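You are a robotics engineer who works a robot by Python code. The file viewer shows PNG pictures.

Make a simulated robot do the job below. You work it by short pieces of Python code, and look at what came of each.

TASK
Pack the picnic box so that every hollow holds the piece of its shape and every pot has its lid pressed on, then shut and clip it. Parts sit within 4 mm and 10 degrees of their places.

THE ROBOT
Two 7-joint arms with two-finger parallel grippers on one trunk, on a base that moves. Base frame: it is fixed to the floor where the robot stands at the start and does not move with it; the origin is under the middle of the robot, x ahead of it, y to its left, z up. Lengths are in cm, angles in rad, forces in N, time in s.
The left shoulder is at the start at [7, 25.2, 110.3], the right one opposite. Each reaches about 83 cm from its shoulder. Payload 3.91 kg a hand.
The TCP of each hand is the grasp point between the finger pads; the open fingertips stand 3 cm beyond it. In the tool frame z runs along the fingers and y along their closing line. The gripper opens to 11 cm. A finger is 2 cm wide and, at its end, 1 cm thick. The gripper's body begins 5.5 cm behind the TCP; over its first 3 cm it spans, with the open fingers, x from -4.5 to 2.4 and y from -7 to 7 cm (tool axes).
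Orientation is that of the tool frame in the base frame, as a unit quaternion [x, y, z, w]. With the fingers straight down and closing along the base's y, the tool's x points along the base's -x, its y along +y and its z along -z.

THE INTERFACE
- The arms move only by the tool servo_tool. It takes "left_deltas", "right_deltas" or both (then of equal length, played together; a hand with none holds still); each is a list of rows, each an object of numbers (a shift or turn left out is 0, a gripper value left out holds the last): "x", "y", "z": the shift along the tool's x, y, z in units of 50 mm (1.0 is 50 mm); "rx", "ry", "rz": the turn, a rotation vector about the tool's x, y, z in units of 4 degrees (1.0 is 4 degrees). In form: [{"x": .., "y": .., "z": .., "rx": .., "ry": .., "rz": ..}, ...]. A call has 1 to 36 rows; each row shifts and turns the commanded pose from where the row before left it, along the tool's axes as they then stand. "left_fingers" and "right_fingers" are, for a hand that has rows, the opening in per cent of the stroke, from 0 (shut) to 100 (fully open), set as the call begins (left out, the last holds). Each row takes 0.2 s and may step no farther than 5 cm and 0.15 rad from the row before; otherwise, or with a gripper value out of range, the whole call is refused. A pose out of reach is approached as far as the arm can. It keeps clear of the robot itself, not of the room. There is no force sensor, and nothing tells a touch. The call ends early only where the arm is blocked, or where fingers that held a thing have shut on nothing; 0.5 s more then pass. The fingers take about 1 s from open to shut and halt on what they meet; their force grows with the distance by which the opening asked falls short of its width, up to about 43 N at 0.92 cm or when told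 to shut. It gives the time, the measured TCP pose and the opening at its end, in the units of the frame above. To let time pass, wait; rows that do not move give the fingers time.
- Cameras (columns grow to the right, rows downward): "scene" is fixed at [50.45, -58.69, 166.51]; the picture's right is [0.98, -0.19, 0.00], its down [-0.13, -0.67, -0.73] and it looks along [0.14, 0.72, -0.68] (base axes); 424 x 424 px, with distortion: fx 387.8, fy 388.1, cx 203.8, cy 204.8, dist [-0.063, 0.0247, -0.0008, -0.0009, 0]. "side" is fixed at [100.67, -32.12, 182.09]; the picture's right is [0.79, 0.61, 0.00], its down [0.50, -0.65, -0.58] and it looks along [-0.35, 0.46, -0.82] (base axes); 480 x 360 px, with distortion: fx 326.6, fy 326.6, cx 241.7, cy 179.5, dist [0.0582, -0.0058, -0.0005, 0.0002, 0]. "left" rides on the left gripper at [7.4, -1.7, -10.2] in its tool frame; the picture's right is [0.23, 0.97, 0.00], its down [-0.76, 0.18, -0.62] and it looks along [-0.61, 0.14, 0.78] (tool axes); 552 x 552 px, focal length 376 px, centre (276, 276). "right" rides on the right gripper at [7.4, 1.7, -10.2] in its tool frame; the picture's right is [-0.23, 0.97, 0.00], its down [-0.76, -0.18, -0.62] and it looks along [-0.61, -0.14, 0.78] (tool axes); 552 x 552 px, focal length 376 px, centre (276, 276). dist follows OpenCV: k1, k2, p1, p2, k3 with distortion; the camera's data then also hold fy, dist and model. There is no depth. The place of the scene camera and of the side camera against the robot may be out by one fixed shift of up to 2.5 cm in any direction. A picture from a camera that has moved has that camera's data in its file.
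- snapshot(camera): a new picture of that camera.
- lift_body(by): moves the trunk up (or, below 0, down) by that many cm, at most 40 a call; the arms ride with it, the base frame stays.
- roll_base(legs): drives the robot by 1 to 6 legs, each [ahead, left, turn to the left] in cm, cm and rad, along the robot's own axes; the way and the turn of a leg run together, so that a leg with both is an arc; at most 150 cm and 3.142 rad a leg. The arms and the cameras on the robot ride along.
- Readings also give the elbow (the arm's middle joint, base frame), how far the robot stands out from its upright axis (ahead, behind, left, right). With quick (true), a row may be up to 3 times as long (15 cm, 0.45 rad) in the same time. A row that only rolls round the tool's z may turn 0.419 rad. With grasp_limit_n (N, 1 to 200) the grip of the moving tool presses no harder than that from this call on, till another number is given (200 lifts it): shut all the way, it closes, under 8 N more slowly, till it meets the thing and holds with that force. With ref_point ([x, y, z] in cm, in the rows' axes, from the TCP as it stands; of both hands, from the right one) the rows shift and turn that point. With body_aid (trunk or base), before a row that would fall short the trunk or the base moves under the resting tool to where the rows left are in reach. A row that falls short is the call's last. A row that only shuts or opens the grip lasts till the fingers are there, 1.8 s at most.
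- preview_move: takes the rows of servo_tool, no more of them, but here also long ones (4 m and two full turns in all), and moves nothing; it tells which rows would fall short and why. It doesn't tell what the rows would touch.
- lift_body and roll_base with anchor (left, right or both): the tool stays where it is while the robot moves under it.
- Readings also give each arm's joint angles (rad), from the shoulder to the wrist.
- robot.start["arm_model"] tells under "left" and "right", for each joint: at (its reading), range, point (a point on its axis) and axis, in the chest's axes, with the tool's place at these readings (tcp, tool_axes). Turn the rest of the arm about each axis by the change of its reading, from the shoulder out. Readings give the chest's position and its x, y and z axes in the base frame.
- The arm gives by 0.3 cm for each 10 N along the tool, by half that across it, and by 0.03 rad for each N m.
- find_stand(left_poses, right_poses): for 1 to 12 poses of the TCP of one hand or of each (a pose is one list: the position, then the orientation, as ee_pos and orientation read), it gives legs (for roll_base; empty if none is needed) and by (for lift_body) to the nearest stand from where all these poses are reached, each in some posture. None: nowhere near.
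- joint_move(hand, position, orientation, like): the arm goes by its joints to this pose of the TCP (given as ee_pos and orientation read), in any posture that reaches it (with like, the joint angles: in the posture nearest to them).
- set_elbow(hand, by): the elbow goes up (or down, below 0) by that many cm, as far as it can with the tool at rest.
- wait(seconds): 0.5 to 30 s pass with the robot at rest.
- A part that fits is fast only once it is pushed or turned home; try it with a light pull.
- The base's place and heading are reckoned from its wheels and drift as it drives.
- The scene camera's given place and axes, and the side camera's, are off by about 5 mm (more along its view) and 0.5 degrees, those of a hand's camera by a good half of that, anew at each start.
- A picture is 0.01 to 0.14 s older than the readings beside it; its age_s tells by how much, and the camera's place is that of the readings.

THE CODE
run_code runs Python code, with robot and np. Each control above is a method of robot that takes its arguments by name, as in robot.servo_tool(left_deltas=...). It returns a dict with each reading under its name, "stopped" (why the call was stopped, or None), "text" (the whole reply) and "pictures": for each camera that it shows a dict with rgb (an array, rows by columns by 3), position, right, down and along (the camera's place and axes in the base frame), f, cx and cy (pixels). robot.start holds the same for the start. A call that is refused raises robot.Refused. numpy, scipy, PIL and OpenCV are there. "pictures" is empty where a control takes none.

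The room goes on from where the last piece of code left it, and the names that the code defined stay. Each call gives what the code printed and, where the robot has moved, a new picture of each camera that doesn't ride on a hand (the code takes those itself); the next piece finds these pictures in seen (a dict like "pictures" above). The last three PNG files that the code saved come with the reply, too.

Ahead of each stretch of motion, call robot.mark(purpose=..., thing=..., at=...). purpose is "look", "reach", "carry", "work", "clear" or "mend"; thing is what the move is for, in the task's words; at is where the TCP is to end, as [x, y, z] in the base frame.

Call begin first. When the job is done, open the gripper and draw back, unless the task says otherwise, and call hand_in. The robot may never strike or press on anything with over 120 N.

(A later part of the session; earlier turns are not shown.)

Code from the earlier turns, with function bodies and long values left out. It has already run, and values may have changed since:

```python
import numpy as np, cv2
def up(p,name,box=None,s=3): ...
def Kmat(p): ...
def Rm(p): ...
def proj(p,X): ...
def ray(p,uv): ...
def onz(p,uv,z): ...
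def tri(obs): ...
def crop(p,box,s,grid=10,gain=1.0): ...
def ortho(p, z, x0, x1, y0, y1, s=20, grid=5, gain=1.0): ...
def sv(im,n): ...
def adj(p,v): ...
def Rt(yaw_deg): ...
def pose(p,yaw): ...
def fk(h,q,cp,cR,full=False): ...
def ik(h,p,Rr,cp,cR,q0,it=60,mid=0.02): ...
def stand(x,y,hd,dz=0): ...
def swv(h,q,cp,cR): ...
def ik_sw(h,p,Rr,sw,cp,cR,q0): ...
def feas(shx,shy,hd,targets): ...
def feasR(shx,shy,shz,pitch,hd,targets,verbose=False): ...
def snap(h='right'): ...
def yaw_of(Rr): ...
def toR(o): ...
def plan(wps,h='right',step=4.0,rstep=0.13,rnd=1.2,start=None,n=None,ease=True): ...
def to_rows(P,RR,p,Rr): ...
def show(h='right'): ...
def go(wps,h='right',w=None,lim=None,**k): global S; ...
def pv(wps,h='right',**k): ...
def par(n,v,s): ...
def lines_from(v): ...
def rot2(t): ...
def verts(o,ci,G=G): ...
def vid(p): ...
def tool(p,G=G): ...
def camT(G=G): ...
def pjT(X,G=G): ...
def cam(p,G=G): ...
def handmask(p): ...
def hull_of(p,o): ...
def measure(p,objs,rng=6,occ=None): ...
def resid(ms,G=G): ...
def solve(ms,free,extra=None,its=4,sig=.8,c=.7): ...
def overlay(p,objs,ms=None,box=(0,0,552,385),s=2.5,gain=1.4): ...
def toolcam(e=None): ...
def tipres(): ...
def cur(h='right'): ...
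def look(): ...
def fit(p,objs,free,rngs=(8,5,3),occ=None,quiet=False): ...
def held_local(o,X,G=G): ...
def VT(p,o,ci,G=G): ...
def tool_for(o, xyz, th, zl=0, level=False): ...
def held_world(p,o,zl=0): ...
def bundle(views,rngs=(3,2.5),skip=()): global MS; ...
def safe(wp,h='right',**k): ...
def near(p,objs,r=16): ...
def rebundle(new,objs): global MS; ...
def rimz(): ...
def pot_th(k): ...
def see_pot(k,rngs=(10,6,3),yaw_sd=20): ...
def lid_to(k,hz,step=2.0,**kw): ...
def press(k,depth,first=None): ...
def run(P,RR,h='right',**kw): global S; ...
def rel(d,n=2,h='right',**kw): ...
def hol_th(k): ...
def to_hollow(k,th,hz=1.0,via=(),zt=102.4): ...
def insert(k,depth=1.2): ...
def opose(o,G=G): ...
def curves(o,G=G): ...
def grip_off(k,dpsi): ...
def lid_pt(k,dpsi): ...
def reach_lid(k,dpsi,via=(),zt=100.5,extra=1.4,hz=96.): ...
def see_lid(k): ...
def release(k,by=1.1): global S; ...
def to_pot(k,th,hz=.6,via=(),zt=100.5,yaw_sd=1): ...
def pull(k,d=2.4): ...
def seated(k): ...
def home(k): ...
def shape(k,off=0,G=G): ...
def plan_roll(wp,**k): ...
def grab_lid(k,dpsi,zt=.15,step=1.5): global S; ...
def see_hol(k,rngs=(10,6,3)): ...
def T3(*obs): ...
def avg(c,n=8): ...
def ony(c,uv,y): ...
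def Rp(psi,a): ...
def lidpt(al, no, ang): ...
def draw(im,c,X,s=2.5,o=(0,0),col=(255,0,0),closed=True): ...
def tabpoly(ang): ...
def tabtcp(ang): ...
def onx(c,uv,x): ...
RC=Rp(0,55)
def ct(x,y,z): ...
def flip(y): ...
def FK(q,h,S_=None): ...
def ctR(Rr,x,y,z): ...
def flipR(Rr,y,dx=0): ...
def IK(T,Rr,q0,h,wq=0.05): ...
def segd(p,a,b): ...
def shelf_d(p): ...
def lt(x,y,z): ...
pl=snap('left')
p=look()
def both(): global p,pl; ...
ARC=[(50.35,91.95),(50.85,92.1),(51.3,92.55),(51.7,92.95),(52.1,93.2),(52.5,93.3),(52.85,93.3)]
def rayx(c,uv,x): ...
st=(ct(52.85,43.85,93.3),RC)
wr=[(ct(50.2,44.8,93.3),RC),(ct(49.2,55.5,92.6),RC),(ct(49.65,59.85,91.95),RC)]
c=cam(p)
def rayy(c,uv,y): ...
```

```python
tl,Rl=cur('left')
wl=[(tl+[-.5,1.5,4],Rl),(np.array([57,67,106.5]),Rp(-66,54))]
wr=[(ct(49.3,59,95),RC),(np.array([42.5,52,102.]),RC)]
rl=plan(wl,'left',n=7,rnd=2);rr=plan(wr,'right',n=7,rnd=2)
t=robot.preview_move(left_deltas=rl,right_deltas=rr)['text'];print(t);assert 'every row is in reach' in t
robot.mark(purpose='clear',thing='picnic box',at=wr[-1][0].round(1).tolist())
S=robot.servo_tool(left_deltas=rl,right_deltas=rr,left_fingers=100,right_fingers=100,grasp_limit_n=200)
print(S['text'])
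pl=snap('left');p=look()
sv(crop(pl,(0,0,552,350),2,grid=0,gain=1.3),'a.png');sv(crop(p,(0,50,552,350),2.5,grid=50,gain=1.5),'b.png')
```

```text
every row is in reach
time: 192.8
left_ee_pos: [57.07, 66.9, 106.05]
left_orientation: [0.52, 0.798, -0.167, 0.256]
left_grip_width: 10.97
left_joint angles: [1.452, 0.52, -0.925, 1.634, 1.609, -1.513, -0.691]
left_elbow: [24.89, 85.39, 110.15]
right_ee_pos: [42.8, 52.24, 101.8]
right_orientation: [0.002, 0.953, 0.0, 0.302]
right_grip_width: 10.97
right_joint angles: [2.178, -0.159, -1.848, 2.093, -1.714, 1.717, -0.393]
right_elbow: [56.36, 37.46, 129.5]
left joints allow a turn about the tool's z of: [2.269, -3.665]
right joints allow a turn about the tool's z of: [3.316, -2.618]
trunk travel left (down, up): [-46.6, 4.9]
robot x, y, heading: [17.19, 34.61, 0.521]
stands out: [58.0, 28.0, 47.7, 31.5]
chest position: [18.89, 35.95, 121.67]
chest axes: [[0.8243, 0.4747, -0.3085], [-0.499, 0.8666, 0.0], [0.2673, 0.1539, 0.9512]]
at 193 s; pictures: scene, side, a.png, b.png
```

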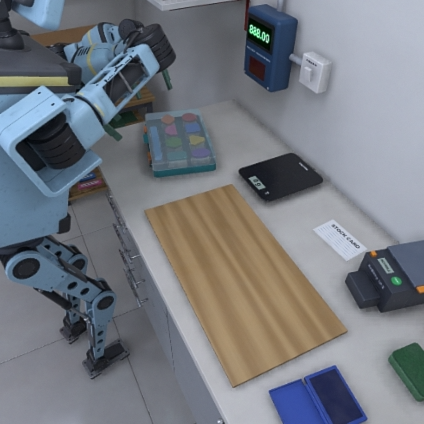

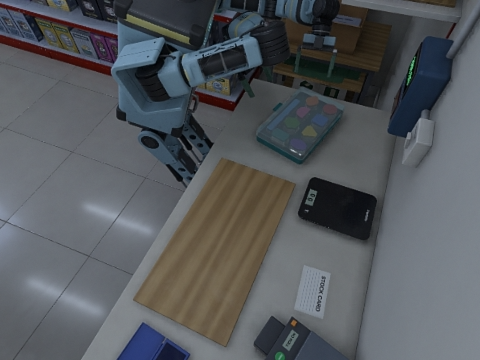

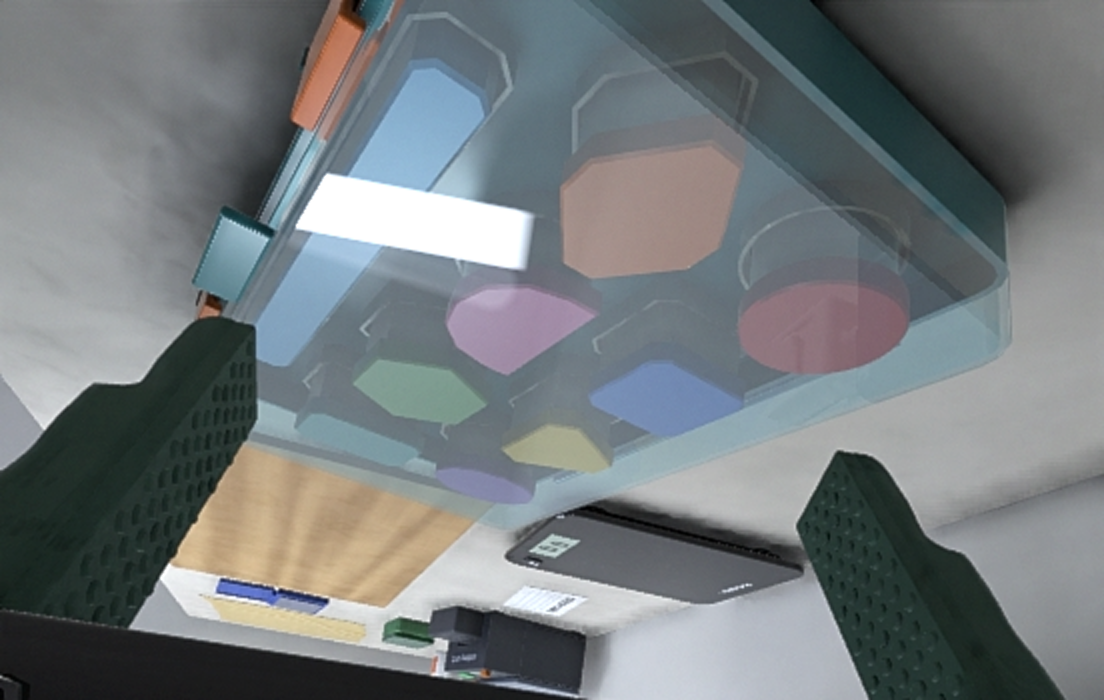

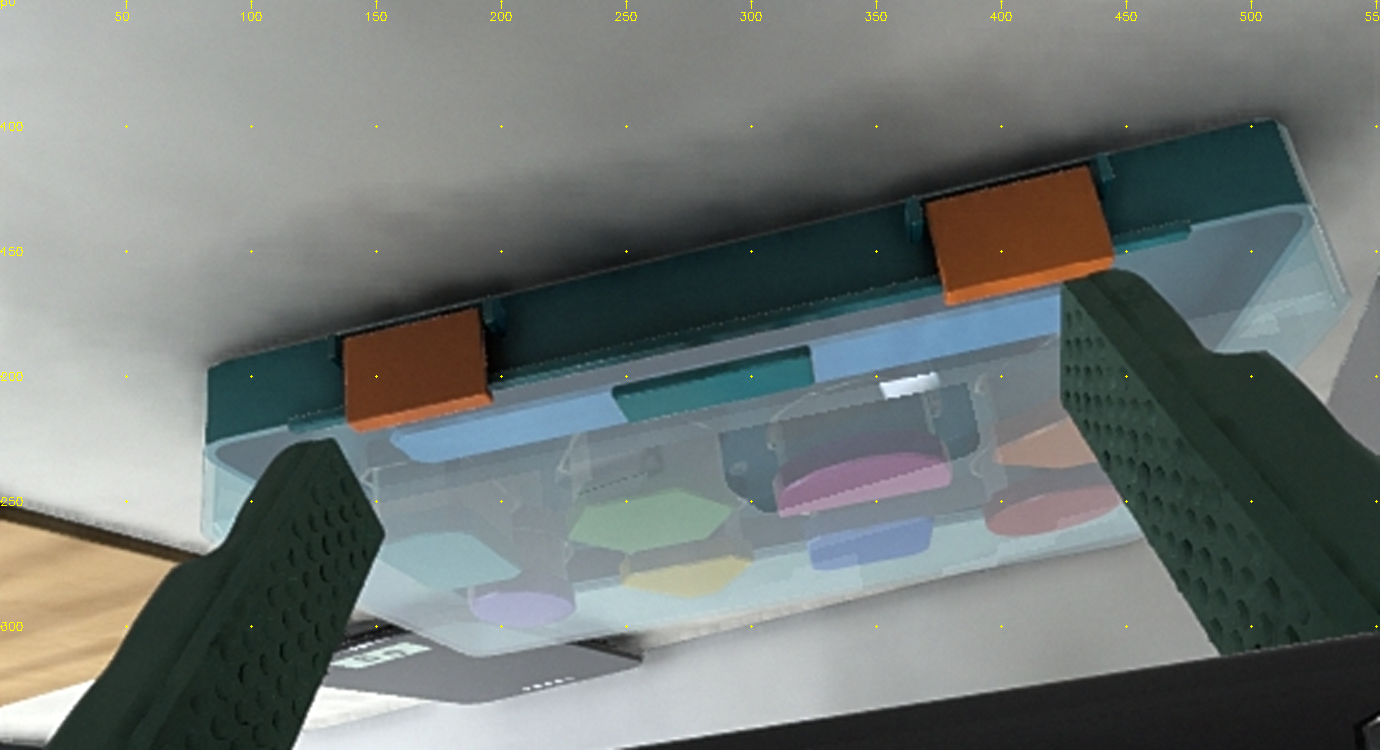

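```python
p=look();c=cam(p);ims=[]
for y,o in ((43.8,(110,150)),(59.8,(350,95))):
    I=crop(p,(o[0],o[1],o[0]+120,o[1]+90),6,grid=0,gain=1.7)
    draw(I,c,[(52.5,y-2,90.98),(52.5,y+2,90.98),(52.5,y+2,93.58),(52.5,y-2,93.58)],s=6,o=o,col=(0,255,255))
    draw(I,c,[(53.2,y-2,93.58),(53.2,y+2,93.58),(52.5,y+2,93.58),(52.5,y-2,93.58)],s=6,o=o,col=(0,255,255))
    ims.append(I)
sv(np.hstack(ims),'a.png')
pl=snap('left');sv(crop(pl,(80,0,240,170),6,grid=0,gain=1.4),'b.png')
```

```text
at 193 s; pictures: a.png, b.png
```

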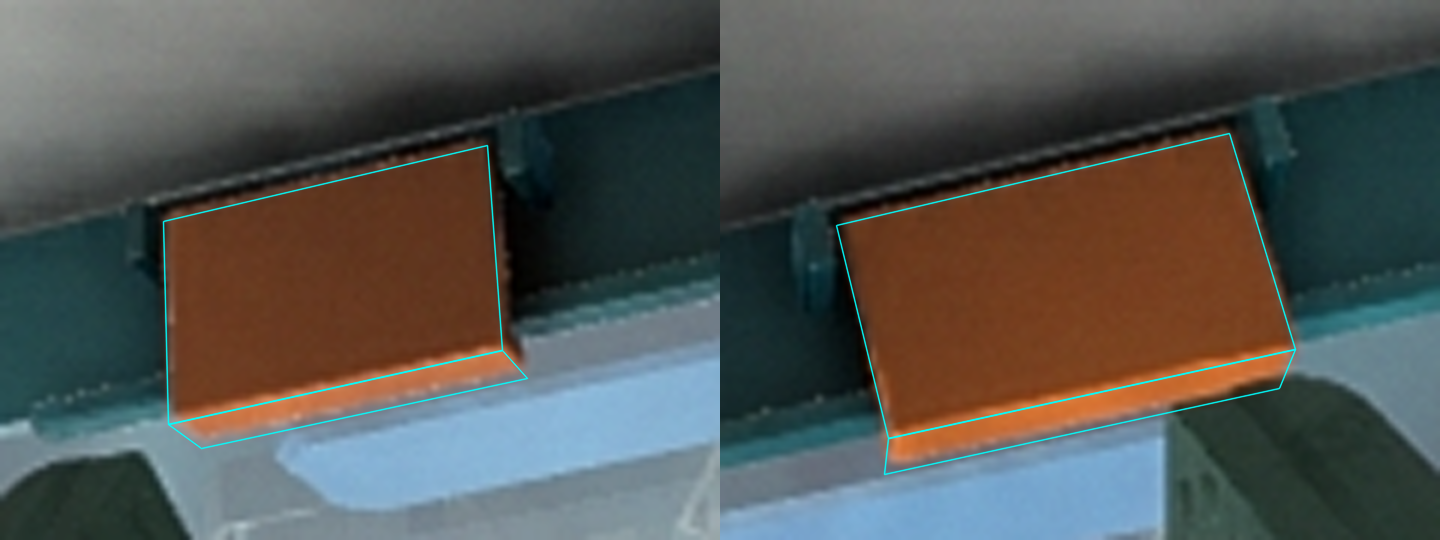

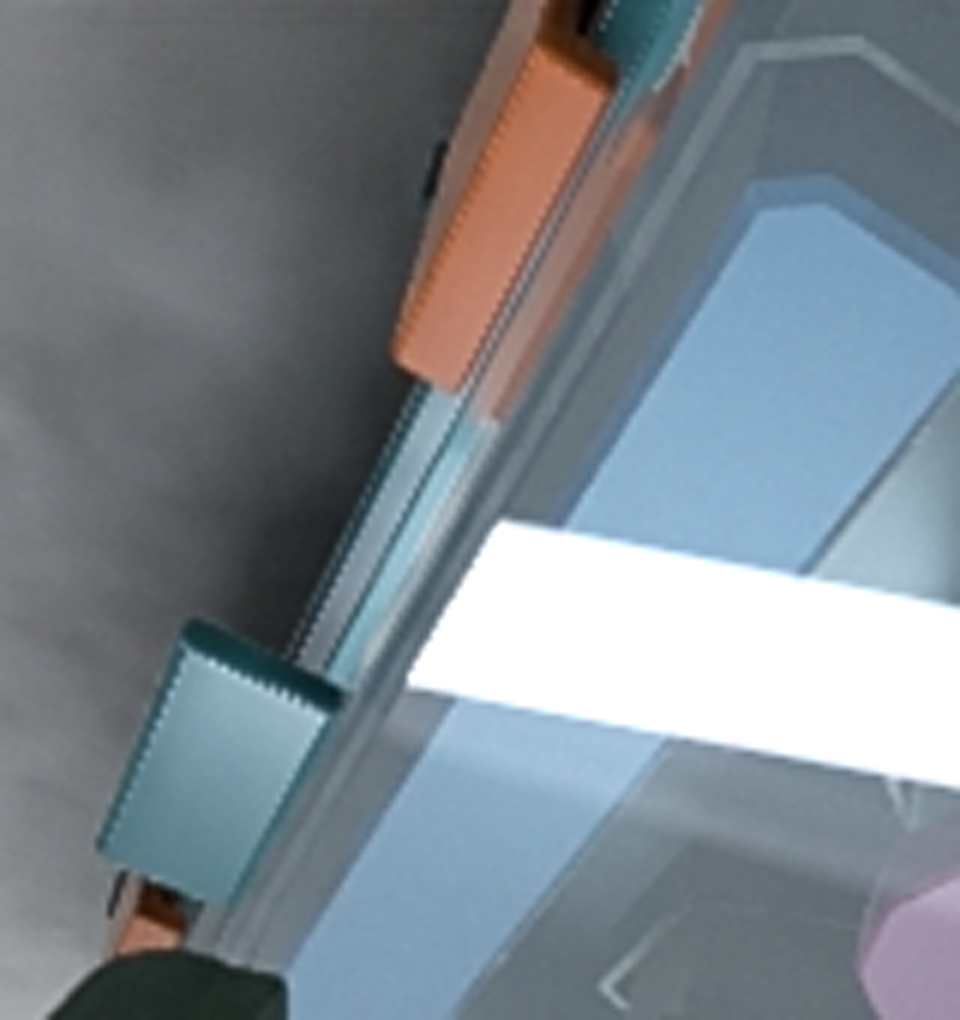

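Request:
hand_in()

```text
Handed in.
```

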